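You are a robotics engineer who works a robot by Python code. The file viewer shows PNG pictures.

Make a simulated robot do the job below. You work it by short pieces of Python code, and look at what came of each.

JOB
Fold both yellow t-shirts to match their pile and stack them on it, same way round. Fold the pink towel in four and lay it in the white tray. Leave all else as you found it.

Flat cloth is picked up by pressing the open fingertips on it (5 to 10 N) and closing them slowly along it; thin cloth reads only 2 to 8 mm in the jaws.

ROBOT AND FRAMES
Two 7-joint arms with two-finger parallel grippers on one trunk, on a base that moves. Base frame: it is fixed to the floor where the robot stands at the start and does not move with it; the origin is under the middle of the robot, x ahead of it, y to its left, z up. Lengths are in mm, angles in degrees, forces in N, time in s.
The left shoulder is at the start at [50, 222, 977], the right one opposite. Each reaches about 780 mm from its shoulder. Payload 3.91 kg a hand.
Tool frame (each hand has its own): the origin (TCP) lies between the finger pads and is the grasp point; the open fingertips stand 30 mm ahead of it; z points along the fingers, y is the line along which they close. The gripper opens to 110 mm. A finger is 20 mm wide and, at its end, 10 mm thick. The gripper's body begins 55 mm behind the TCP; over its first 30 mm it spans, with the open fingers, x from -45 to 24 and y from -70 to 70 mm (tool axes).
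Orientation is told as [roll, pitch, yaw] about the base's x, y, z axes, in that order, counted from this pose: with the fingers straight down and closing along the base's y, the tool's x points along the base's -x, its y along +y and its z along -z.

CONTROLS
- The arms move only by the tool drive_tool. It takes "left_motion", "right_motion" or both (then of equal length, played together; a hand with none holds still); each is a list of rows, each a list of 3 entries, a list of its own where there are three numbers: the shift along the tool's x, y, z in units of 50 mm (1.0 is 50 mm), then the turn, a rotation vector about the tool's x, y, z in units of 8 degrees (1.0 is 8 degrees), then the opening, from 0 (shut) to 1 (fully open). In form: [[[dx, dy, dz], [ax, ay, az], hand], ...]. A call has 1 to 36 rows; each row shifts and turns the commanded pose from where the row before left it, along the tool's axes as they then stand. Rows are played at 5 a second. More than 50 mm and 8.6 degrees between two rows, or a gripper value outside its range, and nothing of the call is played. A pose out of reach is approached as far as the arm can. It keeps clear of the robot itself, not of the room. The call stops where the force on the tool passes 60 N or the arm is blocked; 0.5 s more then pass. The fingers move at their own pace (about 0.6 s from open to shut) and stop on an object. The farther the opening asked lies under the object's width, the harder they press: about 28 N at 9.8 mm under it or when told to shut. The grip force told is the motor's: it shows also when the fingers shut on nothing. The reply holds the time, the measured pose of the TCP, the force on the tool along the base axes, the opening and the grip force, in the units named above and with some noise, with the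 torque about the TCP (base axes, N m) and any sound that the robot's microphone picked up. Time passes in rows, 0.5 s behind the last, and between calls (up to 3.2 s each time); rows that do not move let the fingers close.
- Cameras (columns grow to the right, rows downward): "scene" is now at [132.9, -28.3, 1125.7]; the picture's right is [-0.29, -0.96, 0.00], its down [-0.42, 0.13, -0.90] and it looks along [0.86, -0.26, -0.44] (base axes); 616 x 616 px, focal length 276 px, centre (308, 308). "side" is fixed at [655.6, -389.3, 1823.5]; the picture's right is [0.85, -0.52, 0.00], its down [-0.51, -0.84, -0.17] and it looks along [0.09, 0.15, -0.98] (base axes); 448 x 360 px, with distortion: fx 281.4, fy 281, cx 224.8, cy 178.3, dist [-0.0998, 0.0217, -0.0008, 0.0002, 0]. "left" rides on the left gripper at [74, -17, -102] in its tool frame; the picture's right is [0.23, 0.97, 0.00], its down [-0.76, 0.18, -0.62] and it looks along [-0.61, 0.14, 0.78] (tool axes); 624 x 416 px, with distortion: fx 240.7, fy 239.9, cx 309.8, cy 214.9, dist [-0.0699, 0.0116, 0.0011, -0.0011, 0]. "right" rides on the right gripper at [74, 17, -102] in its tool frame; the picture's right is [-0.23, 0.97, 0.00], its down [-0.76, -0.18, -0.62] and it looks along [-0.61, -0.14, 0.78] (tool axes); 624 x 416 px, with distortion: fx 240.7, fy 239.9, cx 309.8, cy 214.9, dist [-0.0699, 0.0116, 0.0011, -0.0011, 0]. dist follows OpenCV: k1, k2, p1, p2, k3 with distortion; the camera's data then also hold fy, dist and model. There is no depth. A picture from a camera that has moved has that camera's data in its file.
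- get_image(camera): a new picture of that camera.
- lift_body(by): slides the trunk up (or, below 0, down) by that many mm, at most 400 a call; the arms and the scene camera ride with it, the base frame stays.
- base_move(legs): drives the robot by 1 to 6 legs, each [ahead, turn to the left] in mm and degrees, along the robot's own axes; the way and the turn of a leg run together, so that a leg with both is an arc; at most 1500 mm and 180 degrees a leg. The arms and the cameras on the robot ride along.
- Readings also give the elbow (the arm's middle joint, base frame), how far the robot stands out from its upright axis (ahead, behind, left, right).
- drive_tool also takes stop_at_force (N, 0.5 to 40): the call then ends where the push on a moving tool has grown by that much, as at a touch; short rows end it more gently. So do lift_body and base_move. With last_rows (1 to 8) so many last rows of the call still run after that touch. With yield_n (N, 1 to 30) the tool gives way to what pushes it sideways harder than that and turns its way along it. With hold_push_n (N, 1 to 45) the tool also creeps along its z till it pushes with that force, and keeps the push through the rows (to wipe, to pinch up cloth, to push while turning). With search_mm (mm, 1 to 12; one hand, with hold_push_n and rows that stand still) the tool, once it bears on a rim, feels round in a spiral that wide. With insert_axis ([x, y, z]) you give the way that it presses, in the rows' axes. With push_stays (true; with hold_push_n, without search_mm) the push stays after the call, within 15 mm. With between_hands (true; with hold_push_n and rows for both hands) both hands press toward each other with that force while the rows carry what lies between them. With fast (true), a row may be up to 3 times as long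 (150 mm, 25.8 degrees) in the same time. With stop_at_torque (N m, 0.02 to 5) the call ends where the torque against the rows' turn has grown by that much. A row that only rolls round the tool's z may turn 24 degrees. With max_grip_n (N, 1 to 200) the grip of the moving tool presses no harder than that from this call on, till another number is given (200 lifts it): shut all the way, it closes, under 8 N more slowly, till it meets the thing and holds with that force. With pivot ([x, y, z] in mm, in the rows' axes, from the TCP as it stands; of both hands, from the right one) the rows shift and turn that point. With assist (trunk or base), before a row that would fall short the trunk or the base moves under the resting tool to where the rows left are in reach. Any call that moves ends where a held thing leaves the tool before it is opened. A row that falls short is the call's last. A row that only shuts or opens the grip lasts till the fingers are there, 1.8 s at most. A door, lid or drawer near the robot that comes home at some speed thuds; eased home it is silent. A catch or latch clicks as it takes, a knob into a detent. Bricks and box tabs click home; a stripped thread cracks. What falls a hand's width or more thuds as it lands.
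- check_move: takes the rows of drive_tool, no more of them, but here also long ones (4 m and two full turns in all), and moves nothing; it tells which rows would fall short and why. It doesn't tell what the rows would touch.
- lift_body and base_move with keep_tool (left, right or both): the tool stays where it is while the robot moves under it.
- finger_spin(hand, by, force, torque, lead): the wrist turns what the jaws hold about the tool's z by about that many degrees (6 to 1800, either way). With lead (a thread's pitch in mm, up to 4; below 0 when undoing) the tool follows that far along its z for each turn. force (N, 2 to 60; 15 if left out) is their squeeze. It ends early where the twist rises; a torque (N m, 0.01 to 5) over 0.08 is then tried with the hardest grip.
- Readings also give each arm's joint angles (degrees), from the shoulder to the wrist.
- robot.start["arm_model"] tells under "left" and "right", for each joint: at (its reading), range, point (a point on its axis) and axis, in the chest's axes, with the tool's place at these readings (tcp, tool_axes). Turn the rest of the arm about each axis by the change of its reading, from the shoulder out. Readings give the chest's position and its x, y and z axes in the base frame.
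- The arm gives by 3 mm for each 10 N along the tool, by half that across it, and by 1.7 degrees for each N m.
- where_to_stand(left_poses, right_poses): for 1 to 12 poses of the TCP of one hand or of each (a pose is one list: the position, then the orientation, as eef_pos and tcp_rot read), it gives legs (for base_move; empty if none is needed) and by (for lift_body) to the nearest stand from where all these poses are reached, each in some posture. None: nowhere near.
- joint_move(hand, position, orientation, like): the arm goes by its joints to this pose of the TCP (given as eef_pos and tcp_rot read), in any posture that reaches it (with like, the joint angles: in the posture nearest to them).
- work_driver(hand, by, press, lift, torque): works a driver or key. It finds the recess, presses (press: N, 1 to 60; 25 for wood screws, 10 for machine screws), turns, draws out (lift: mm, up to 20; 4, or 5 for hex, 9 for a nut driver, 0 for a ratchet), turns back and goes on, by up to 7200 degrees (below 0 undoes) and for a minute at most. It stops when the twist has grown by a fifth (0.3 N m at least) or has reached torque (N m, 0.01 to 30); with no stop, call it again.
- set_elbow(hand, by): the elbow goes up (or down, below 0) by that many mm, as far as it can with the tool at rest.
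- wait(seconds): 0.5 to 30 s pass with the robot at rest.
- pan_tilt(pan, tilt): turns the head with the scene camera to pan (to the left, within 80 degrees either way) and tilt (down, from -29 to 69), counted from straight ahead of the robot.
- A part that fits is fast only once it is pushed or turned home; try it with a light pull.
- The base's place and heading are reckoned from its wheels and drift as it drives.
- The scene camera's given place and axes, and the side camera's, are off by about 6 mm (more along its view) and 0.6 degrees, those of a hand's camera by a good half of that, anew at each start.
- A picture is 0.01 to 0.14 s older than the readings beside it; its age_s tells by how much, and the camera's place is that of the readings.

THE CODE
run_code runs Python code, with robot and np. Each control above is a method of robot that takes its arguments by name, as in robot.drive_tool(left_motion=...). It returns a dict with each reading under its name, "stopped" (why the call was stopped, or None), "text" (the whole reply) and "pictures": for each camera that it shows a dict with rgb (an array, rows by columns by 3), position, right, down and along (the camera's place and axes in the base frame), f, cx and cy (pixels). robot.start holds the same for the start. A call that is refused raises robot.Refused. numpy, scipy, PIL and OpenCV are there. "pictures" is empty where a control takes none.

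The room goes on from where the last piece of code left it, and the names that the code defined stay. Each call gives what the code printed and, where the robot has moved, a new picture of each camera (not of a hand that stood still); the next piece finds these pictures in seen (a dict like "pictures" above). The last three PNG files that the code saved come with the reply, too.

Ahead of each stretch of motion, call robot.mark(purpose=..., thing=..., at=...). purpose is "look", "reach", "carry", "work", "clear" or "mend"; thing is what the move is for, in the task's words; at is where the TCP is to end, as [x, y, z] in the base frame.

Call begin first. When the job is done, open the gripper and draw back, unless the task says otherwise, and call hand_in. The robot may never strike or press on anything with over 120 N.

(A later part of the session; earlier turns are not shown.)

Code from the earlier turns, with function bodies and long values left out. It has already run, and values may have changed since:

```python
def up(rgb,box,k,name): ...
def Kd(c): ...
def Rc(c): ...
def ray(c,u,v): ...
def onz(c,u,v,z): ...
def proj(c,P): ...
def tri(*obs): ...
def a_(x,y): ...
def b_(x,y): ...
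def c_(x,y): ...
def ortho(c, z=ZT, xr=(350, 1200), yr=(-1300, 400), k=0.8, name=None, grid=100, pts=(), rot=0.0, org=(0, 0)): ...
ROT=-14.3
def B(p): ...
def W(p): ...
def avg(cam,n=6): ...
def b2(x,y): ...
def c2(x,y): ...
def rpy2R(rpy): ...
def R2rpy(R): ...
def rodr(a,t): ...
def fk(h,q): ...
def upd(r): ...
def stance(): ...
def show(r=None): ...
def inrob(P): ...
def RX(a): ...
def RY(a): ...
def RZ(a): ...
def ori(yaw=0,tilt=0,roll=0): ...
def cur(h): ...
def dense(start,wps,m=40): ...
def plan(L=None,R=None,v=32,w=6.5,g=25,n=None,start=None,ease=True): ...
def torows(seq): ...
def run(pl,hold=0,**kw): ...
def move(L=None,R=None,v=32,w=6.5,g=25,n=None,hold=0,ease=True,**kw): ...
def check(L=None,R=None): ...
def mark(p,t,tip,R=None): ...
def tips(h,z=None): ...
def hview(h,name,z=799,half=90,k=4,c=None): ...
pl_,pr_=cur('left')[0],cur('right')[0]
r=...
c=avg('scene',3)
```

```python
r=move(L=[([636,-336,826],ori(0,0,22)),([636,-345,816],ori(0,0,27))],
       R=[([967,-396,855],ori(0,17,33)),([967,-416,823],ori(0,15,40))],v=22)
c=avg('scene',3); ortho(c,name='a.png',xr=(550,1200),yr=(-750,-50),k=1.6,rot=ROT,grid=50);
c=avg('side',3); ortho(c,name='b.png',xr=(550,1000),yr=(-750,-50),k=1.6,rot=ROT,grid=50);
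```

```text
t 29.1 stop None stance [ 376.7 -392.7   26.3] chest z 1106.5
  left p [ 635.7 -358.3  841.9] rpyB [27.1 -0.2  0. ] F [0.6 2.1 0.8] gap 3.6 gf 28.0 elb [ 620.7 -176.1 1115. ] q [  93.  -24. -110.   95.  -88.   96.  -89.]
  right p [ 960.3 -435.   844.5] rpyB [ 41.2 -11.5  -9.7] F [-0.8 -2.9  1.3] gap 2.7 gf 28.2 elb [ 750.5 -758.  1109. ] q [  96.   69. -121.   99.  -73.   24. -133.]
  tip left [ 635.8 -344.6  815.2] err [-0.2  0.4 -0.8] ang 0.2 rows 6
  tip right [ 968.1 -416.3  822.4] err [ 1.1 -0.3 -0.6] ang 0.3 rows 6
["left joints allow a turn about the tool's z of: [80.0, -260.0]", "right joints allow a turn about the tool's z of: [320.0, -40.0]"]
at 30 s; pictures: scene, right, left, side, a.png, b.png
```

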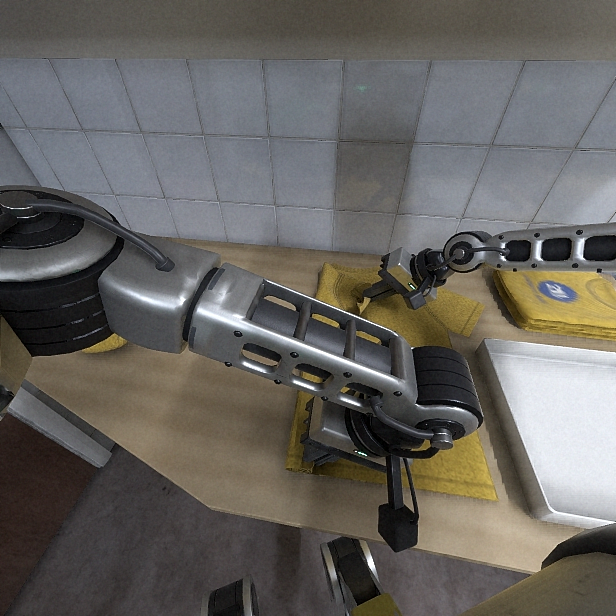

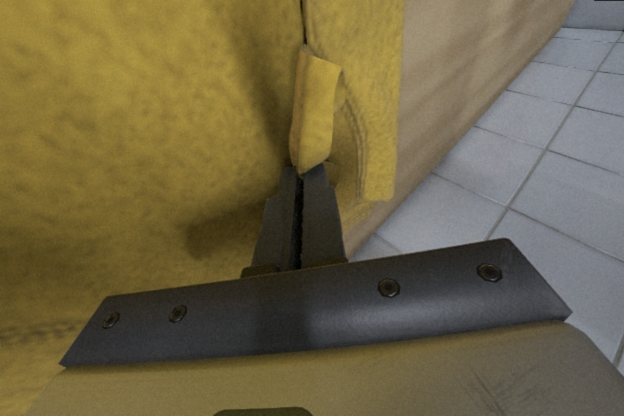

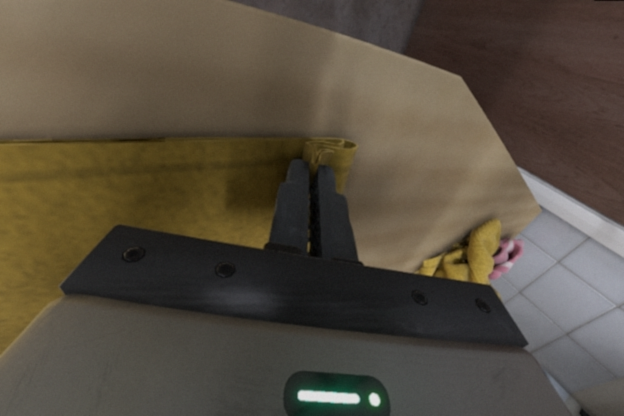

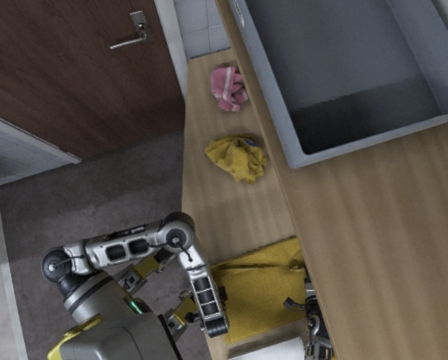

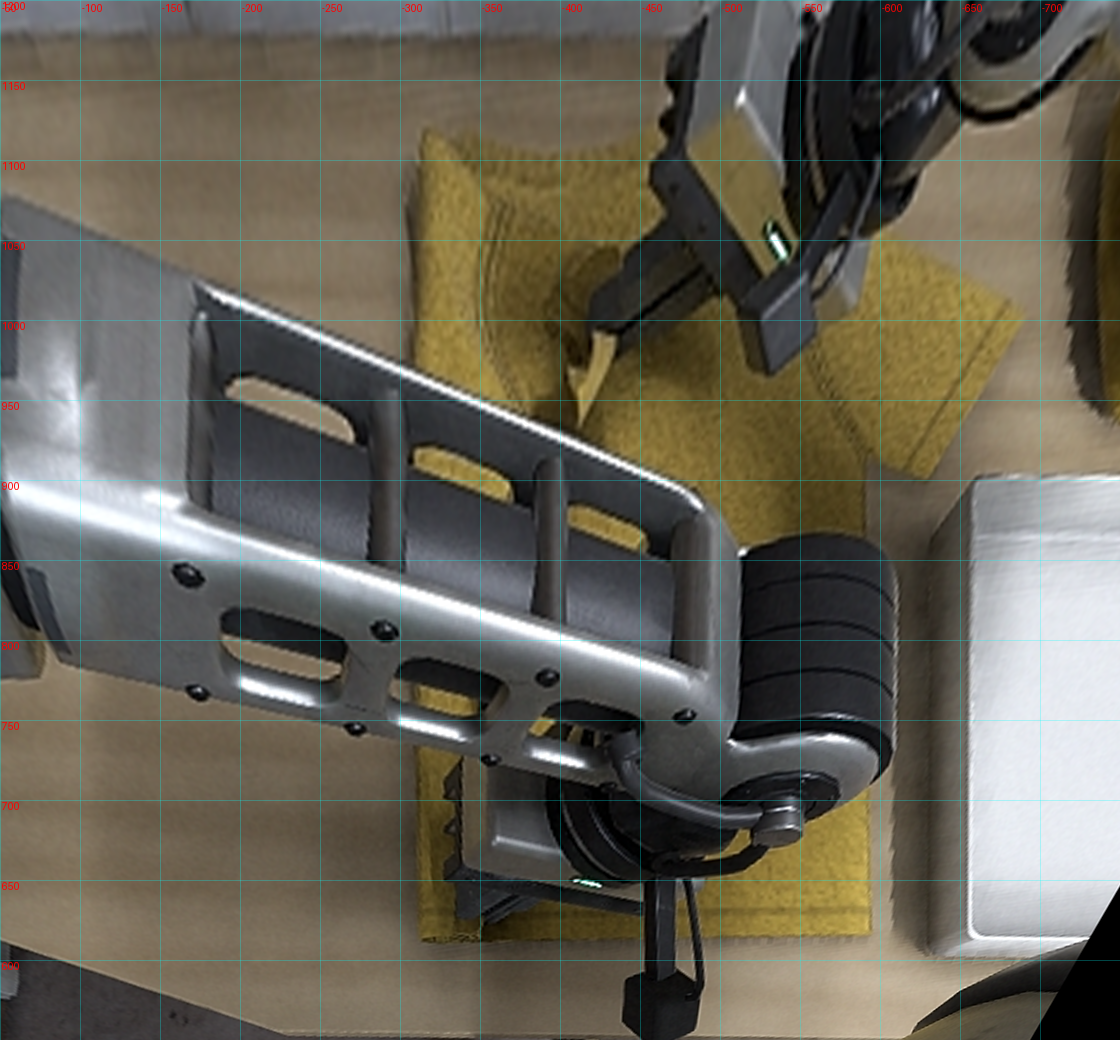

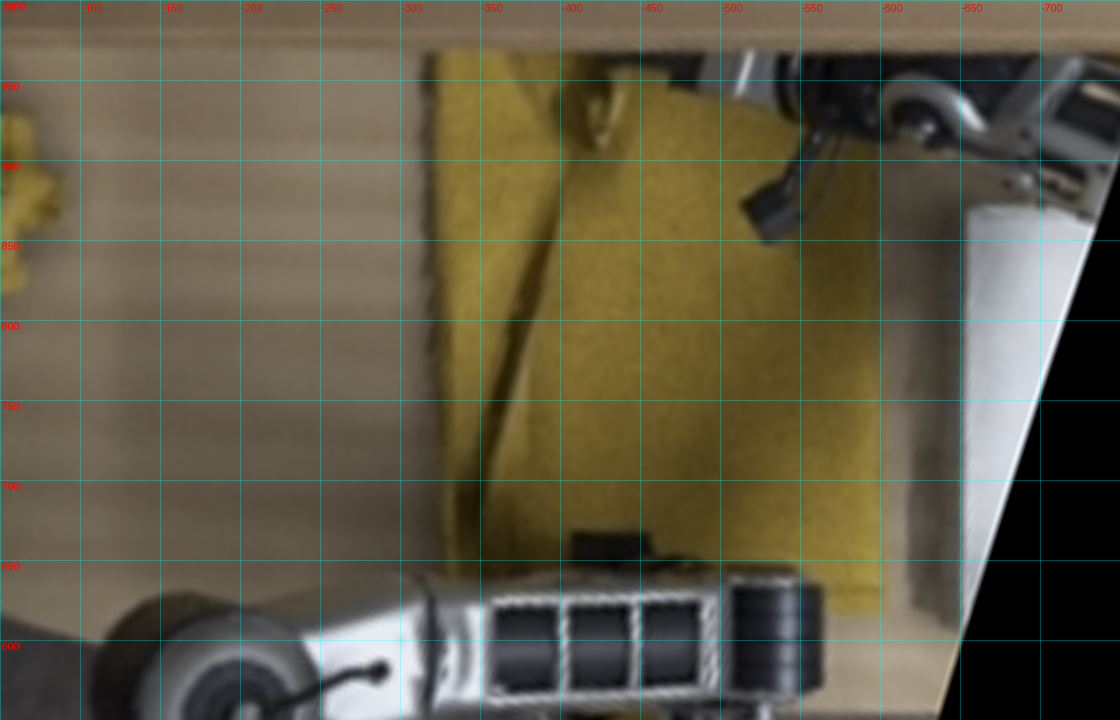

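```python
mark("clear","flat yellow t-shirt",[636,-385,822])
r=move(L=[([636,-350,817],ori(0,0,24),22),([636,-362,818],ori(0,0,19),26)],
       R=[([967,-421,826],ori(0,15,36),22),([967,-436,826],ori(0,15,30),26)],v=10,g=12,ease=False)
up(avg('left',2)['rgb'],(200,80,440,260),4,'a.png');up(avg('right',2)['rgb'],(160,20,440,260),4,'b.png')
```

```text
t 31.3 stop None stance [ 376.7 -392.7   26.3] chest z 1106.4
  left p [ 635.9 -372.3  846.8] rpyB [19.1 -0.1 -0. ] F [0.6 1.1 0.5] gap 24.5 gf 0.0 elb [ 619.7 -159.9 1114. ] q [  93.  -20. -107.   97.  -89.   91.  -89.]
  right p [ 959.6 -450.9  851.5] rpyB [ 30.8 -12.9  -7.5] F [-1.8 -0.3 -0.6] gap 26.8 gf 0.1 elb [ 752.  -755.7 1123. ] q [ 103.   68. -124.  101.  -85.   34. -121.]
  tip left [ 635.9 -362.5  818.5] err [-0.1 -0.5  0.5] ang 0.1 rows 4
  tip right [ 967.3 -436.4  826.4] err [ 0.3 -0.4  0.4] ang 0.1 rows 4
["left joints allow a turn about the tool's z of: [80.0, -260.0]", "right joints allow a turn about the tool's z of: [290.0, -50.0]"]
at 31 s; pictures: scene, right, left, side, a.png, b.png
```

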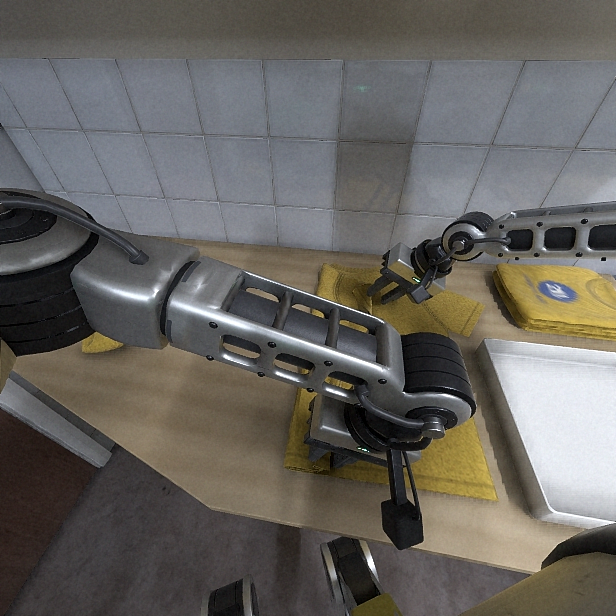

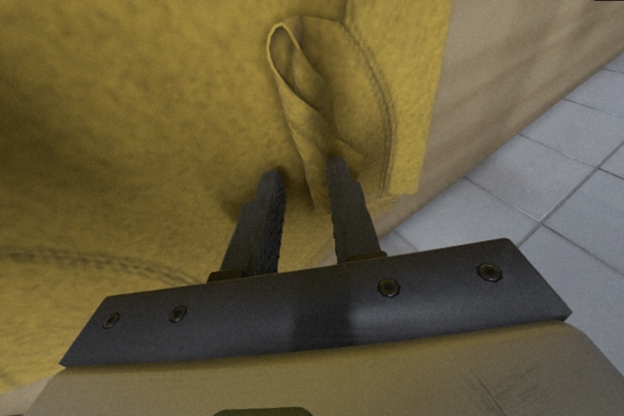

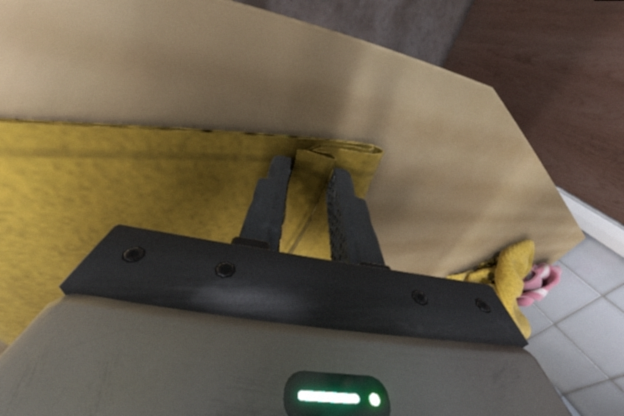

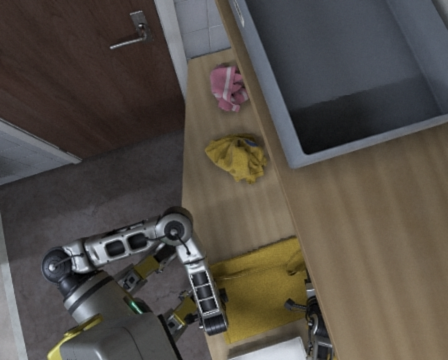

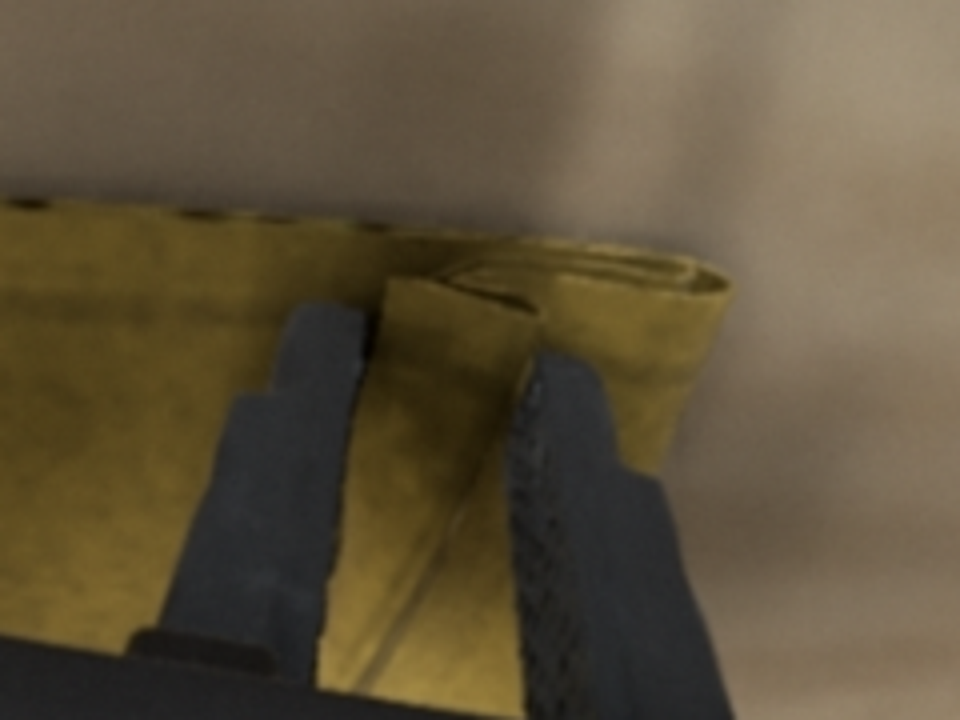

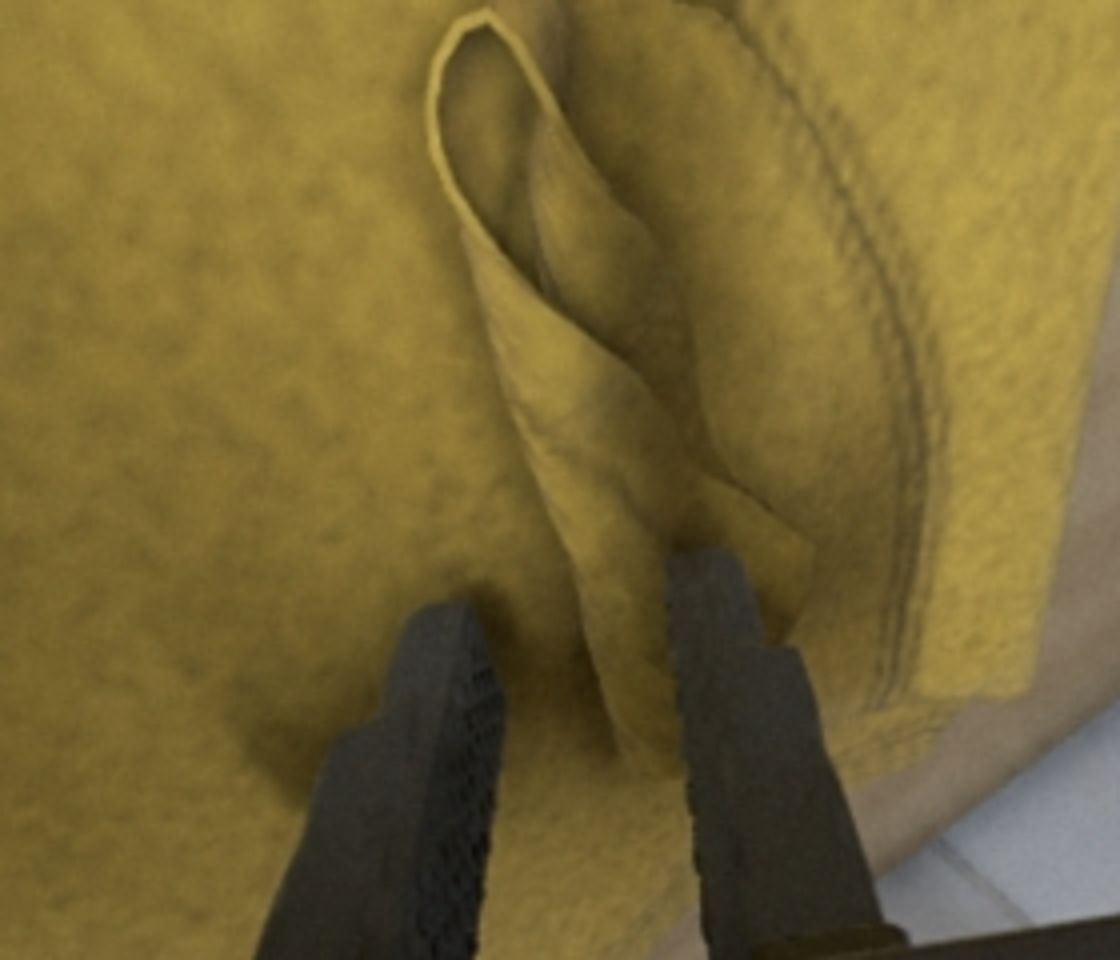

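```python
c=avg('scene',6); cr=avg('right',4)
up(c['rgb'],(310,250,430,340),10,'a.png')
ortho(c,z=812,name='b.png',xr=(860,1130),yr=(-540,-280),k=3,rot=ROT,grid=20,pts=tips('right'))
ortho(cr,z=812,name='c.png',xr=(860,1130),yr=(-540,-280),k=3,rot=ROT,grid=20,pts=tips('right'));
```

```text
at 31 s; pictures: a.png, b.png, c.png
```

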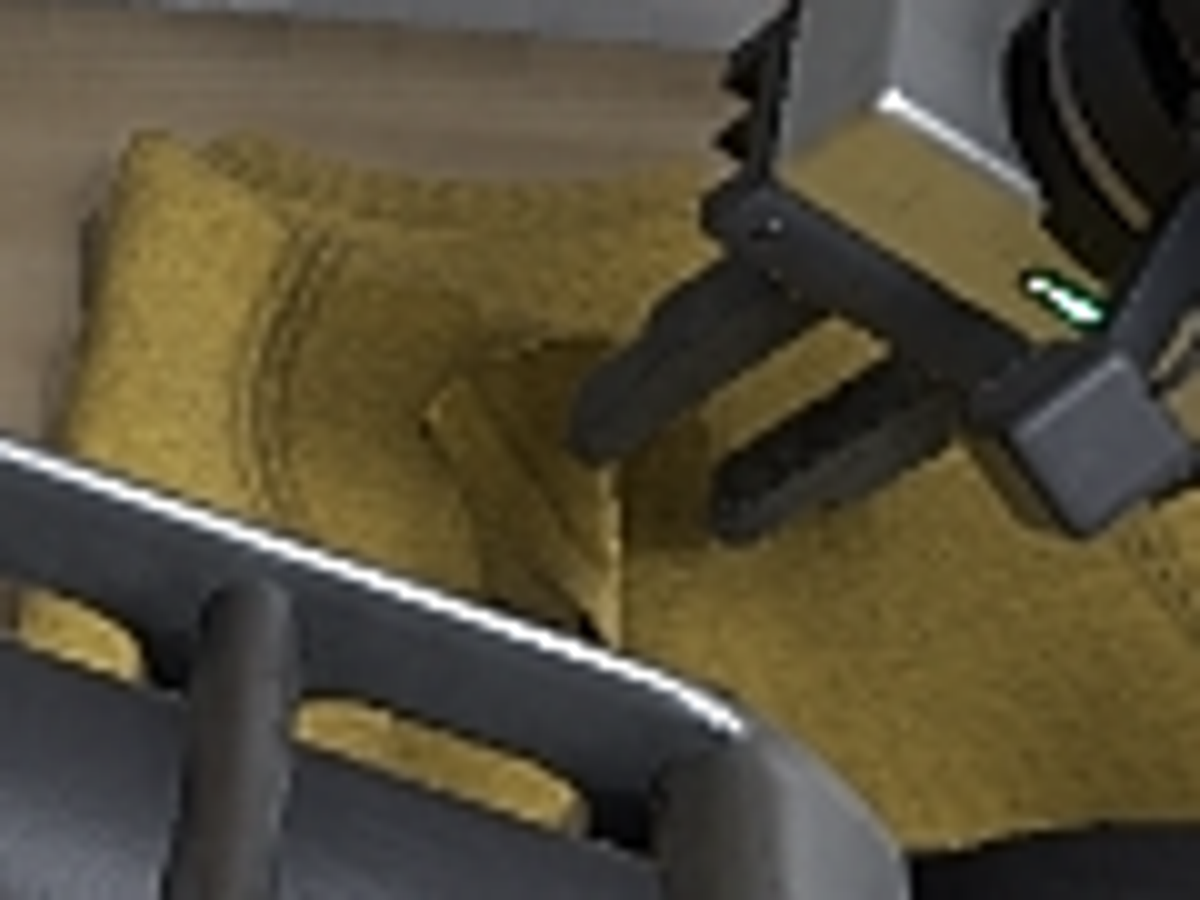

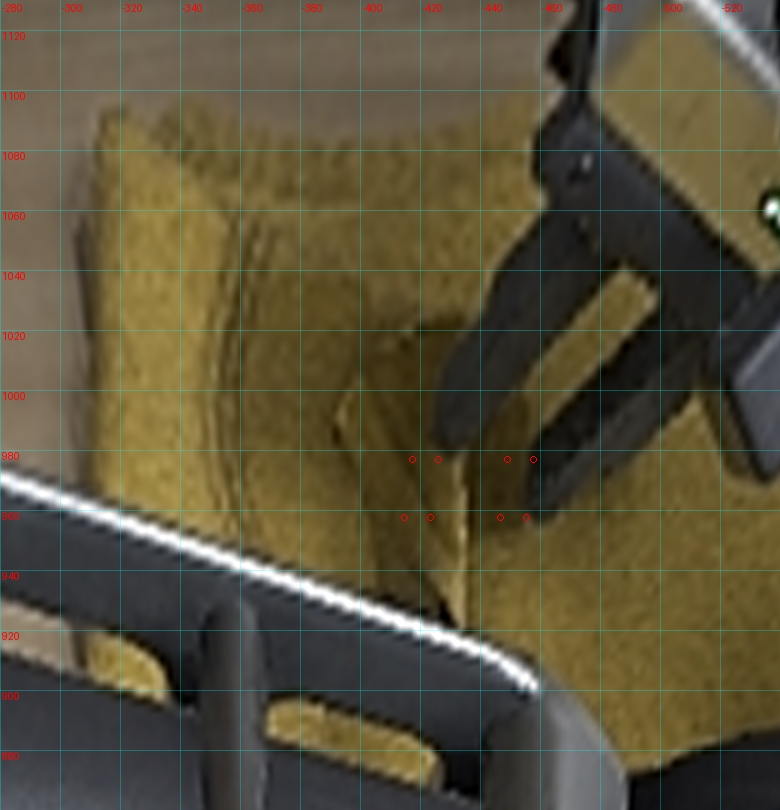

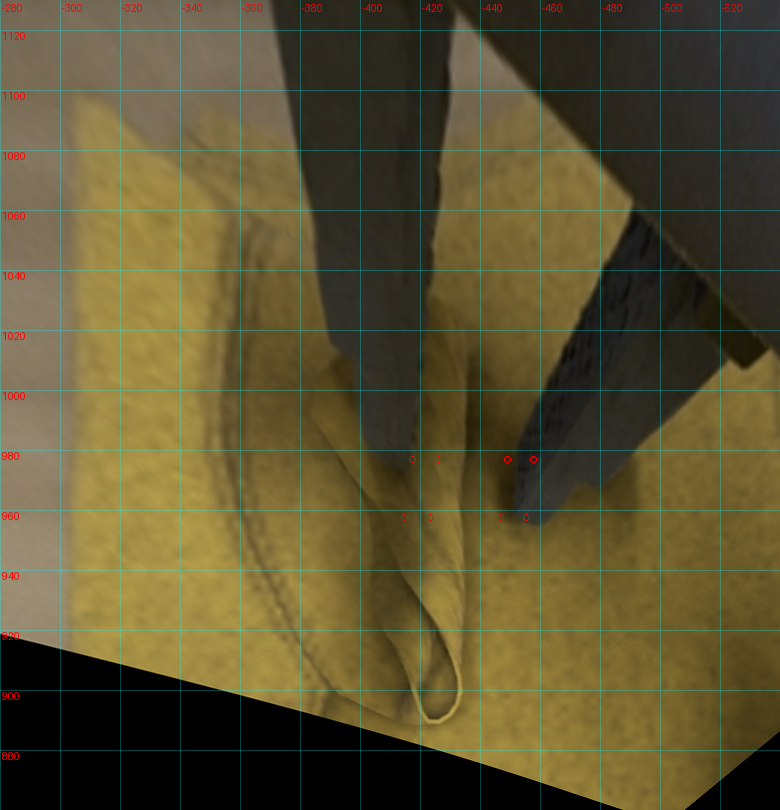

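```python
mark("work","flat yellow t-shirt, smooth the left sleeve",[965,-485,812])
r=move(L=[([636,-375,817],ori(0,0,14),26),([636,-388,817],ori(0,0,9)),([636,-402,820],ori(0,0,4)),([655,-400,850],ori(0,0,0),40),([675,-370,875],ori(8,0,0),40)],
       R=[([960,-405,842],ori(0,15,12),0),([955,-380,826],ori(0,15,0)),([955,-386,812],ori(0,15,0)),([960,-440,812],),([966,-490,813],)],v=18,w=7)
c=avg('scene',4); ortho(c,z=803,name='a.png',xr=(550,1200),yr=(-750,-50),k=1.6,rot=ROT,grid=50);
```

```text
t 34.5 stop None stance [ 376.7 -392.7   26.3] chest z 1105.9
  left p [ 675.4 -369.3  904.7] rpyB [-0.3  0.1  7.9] F [ 0.3  0.6 -1.2] gap 40.9 gf 0.1 elb [ 608.7  -88.4 1123. ] q [ 94.  -6. -95. 101. -87.  84. -92.]
  right p [ 957.5 -489.6  842. ] rpyB [  0.1 -14.9  -0. ] F [0.5 1.3 1.3] gap 0.0 gf 22.1 elb [ 774.4 -722.1 1133. ] q [ 103.   60. -123.  100. -102.   62. -109.]
  tip left [ 675.3 -369.5  874.7] err [ 0.3  0.5 -0.3] ang 0.3 rows 13
  tip right [ 965.2 -489.5  813. ] err [-0.8  0.5  0. ] ang 0.1 rows 13
["left joints allow a turn about the tool's z of: [80.0, -280.0]", "right joints allow a turn about the tool's z of: [280.0, -60.0]"]
at 35 s; pictures: scene, right, left, side, a.png
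```

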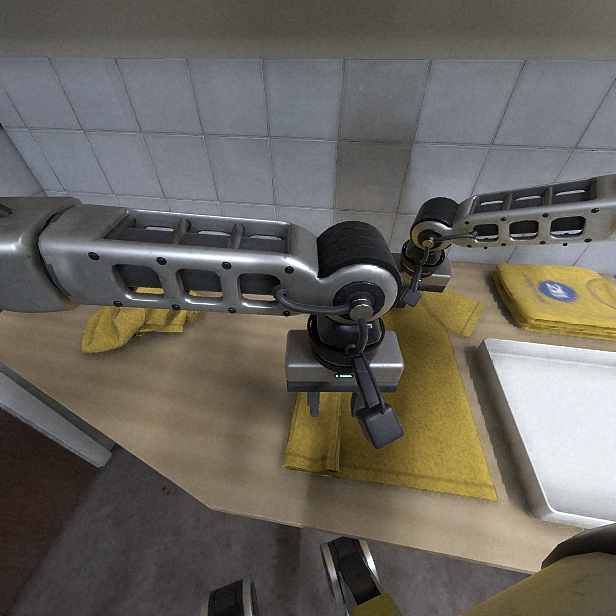

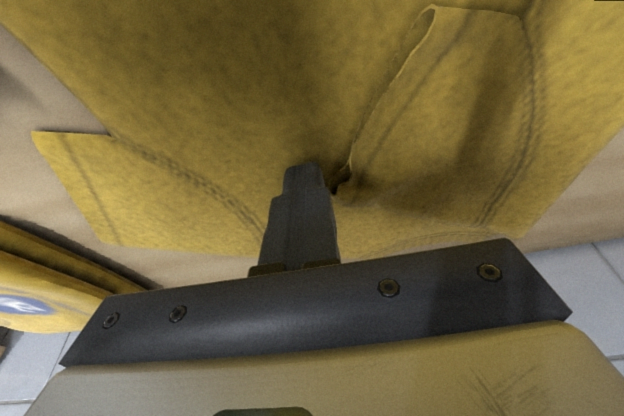

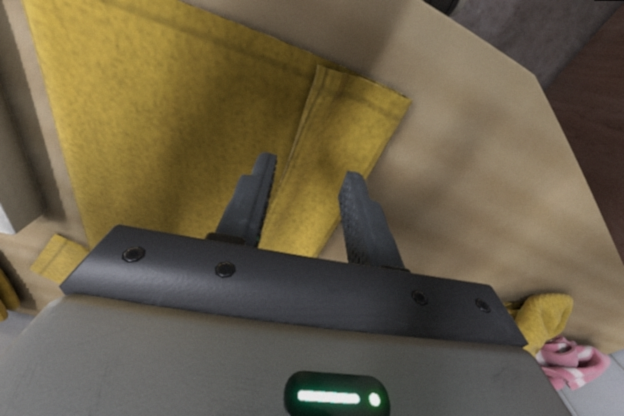

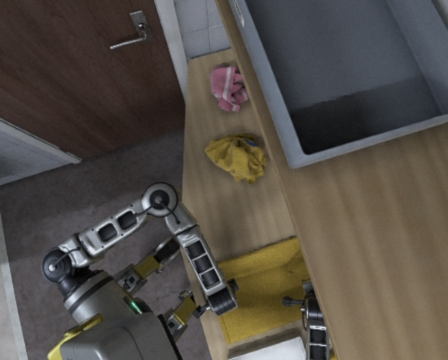

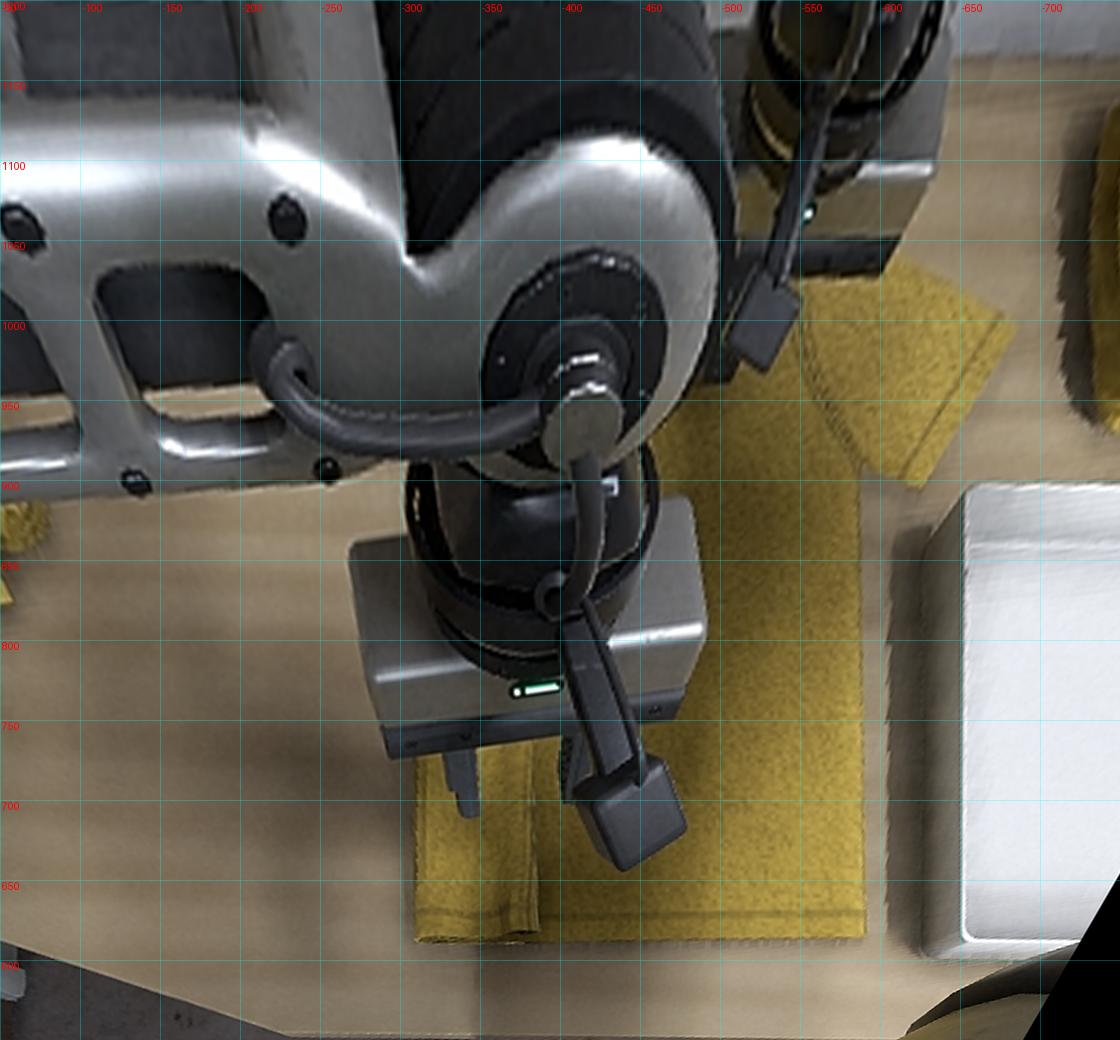

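```python
mark("reach","flat yellow t-shirt, right edge and sleeve",[800,-565,885])
r=move(R=[([940,-510,860],ori(0,10),20),([800,-565,885],ori(0,0),40)])
r=robot.base_move(legs=[[0,-52]],keep_tool='both'); show(r)
r=robot.pan_tilt(pan=14,tilt=48); upd(r)
c=avg('scene',4); ortho(c,z=801,name='a.png',xr=(550,1200),yr=(-750,-50),k=1.6,rot=ROT,grid=50);
c=avg('right',4); ortho(c,z=801,name='b.png',xr=(550,1200),yr=(-750,-50),k=1.6,rot=ROT,grid=50);
```

```text
t 36.6 stop None stance [ 376.7 -392.7   26.3] chest z 1105.9
  left p [ 675.4 -369.3  904.7] rpyB [-0.3  0.1  7.9] F [-0.1  0.8 -1.3] gap 40.9 gf 0.0 elb [ 608.9  -89.4 1123. ] q [ 94.  -6. -95. 101. -87.  84. -92.]
  right p [ 800.1 -564.1  915.3] rpyB [-0.4 -0.4 -0.3] F [ 5.3  0.7 -1.2] gap 40.1 gf 0.1 elb [ 675.4 -823.7 1109. ] q [ 115.   88. -115.  131.  -90.   89. -111.]
  tip right [ 800.3 -564.3  885.3] err [0.3 0.7 0.3] ang 0.6 rows 8
["right joints allow a turn about the tool's z of: [280.0, -60.0]"]
t 44.7 stop None stance [ 376.5 -392.3  -24.3] chest z 1105.0
  left p [ 675.  -363.4  905. ] rpyB [-0.2  0.4  8.8] F [ 1.3 -1.4  0.2] gap 40.9 gf 0.1 elb [ 788.7  -98.2 1125. ] q [ 96.  50. -99. 143. -91.  84. -54.]
  right p [ 804.  -555.2  915.1] rpyB [-0.1 -0.2  1.3] F [ 1.6 -4.  -0.7] gap 40.1 gf 0.1 elb [ 592.3 -744.8 1160. ] q [ 102.    5. -106.   79.  -76.   78. -135.]
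at 46 s; pictures: scene, right, left, side, a.png, b.png
```

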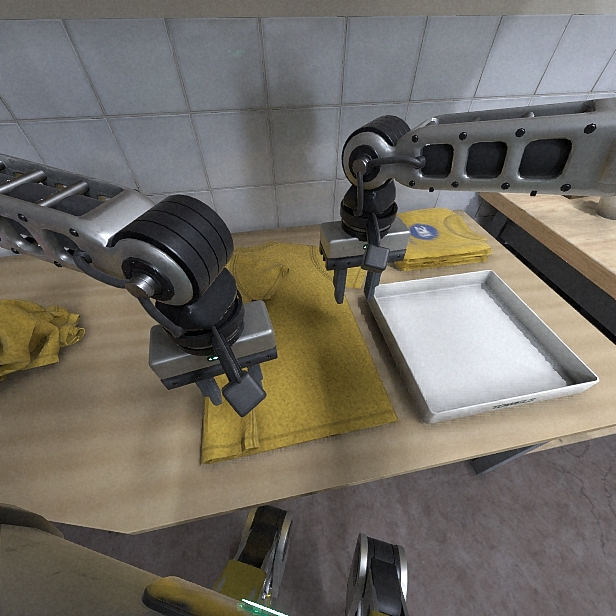

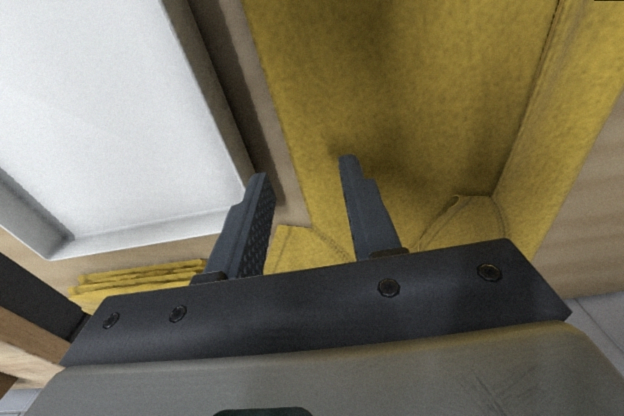

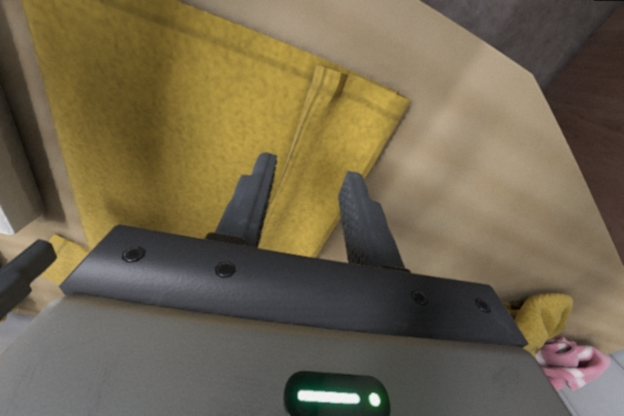

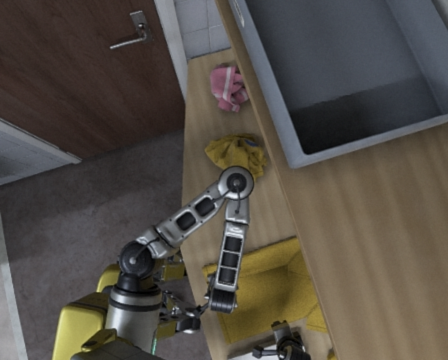

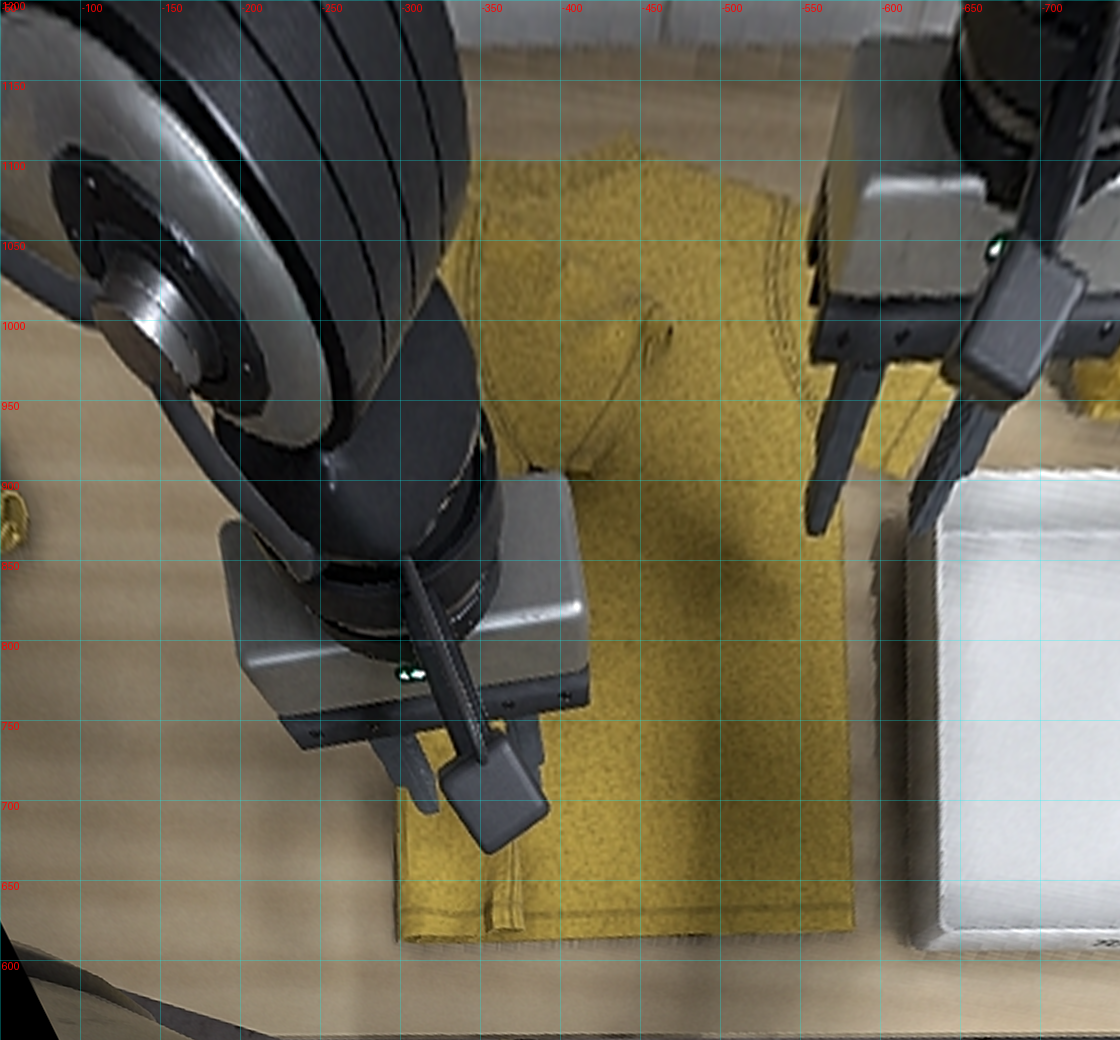

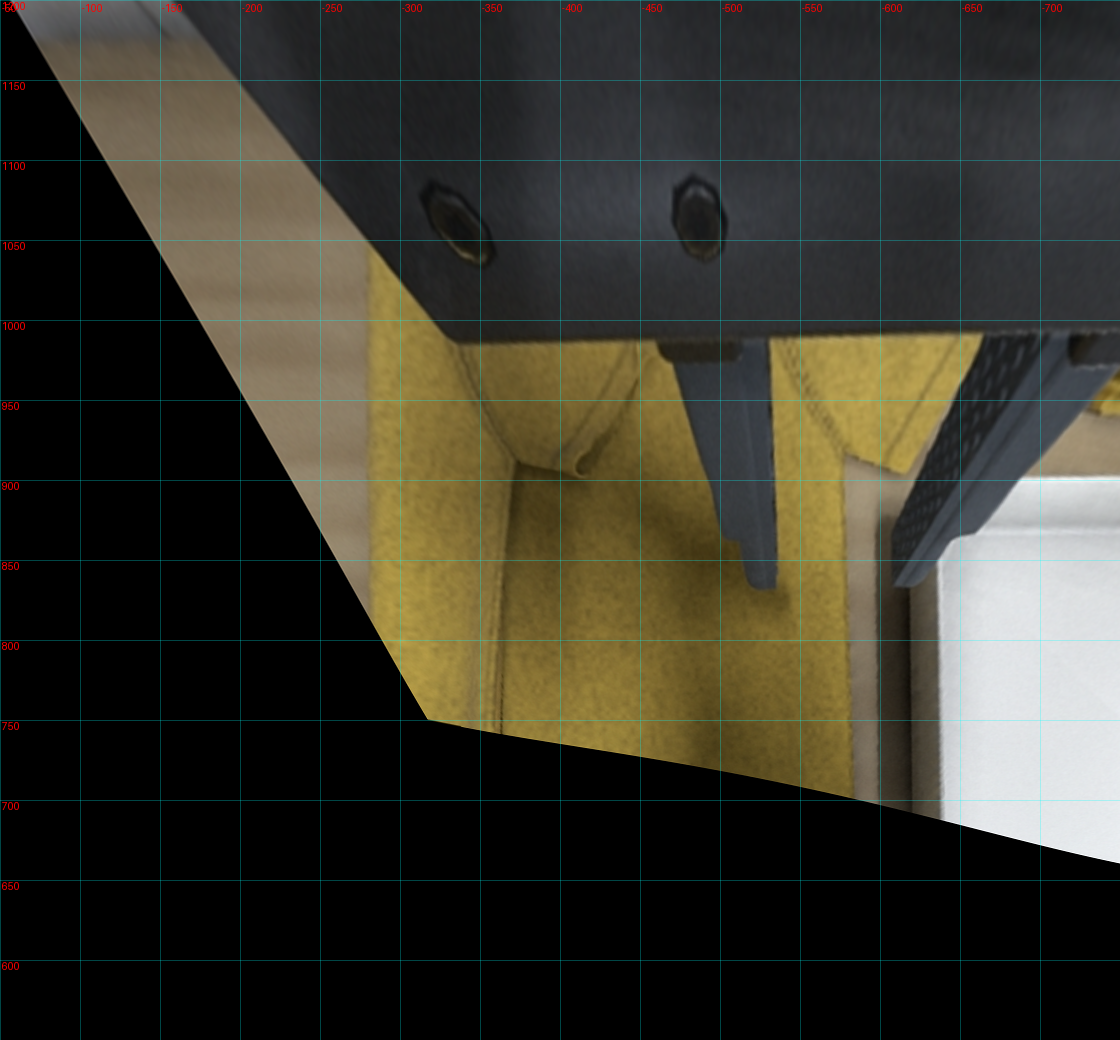

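```python
Lw=[([790,-350,900],ori(4,8),40),([920,-480,880],ori(0,18),40),([968,-622,815],ori(0,20),40)]
Rw=[([715,-590,880],ori(0),40),([655,-570,850],ori(0),40),([641,-559,811],ori(0),40)]
check(Lw+[([968,-605,802],),([968,-490,900],ori(0,20,-12)),([968,-380,820],ori(0,15,-30))],Rw+[([641,-543,802],),([641,-500,838],ori(0,0,-8)),([641,-455,816],ori(0,0,-20))])
mark("reach","flat yellow t-shirt, right edge and sleeve",[641,-559,811])
r=move(Lw,Rw)
hview('left','a.png',z=801,half=120,k=3);hview('right','b.png',z=801)
c=avg('scene',4); ortho(c,z=801,name='c.png',xr=(550,1200),yr=(-750,-50),k=1.6,rot=ROT,grid=50);
```

```text
every row is in reach
t 49.9 stop None stance [ 376.5 -392.3  -24.3] chest z 1104.7
  left p [ 957.3 -621.7  843. ] rpyB [  0.1 -20.    0.2] F [-0.4 -0.3  0.6] gap 40.9 gf 0.0 elb [ 765.7 -368.3 1073. ] q [  85.   -4. -101.   39. -105.   72. -108.]
  right p [ 640.8 -558.8  840.6] rpyB [ 0.  -0.1 -0. ] F [ 2.4 -3.   2.2] gap 40.1 gf 0.0 elb [ 552.8 -808.5 1146. ] q [ 100.   20. -115.  121.  -93.   67. -105.]
  tip left [ 967.6 -621.6  814.8] err [-0.4  0.4 -0.2] ang 0.3 rows 16
  tip right [ 640.8 -558.8  810.6] err [-0.2  0.2 -0.4] ang 0.1 rows 16
["left joints allow a turn about the tool's z of: [60.0, -280.0]", "right joints allow a turn about the tool's z of: [280.0, -60.0]"]
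at 50 s; pictures: scene, right, left, side, a.png, b.png, c.png
```

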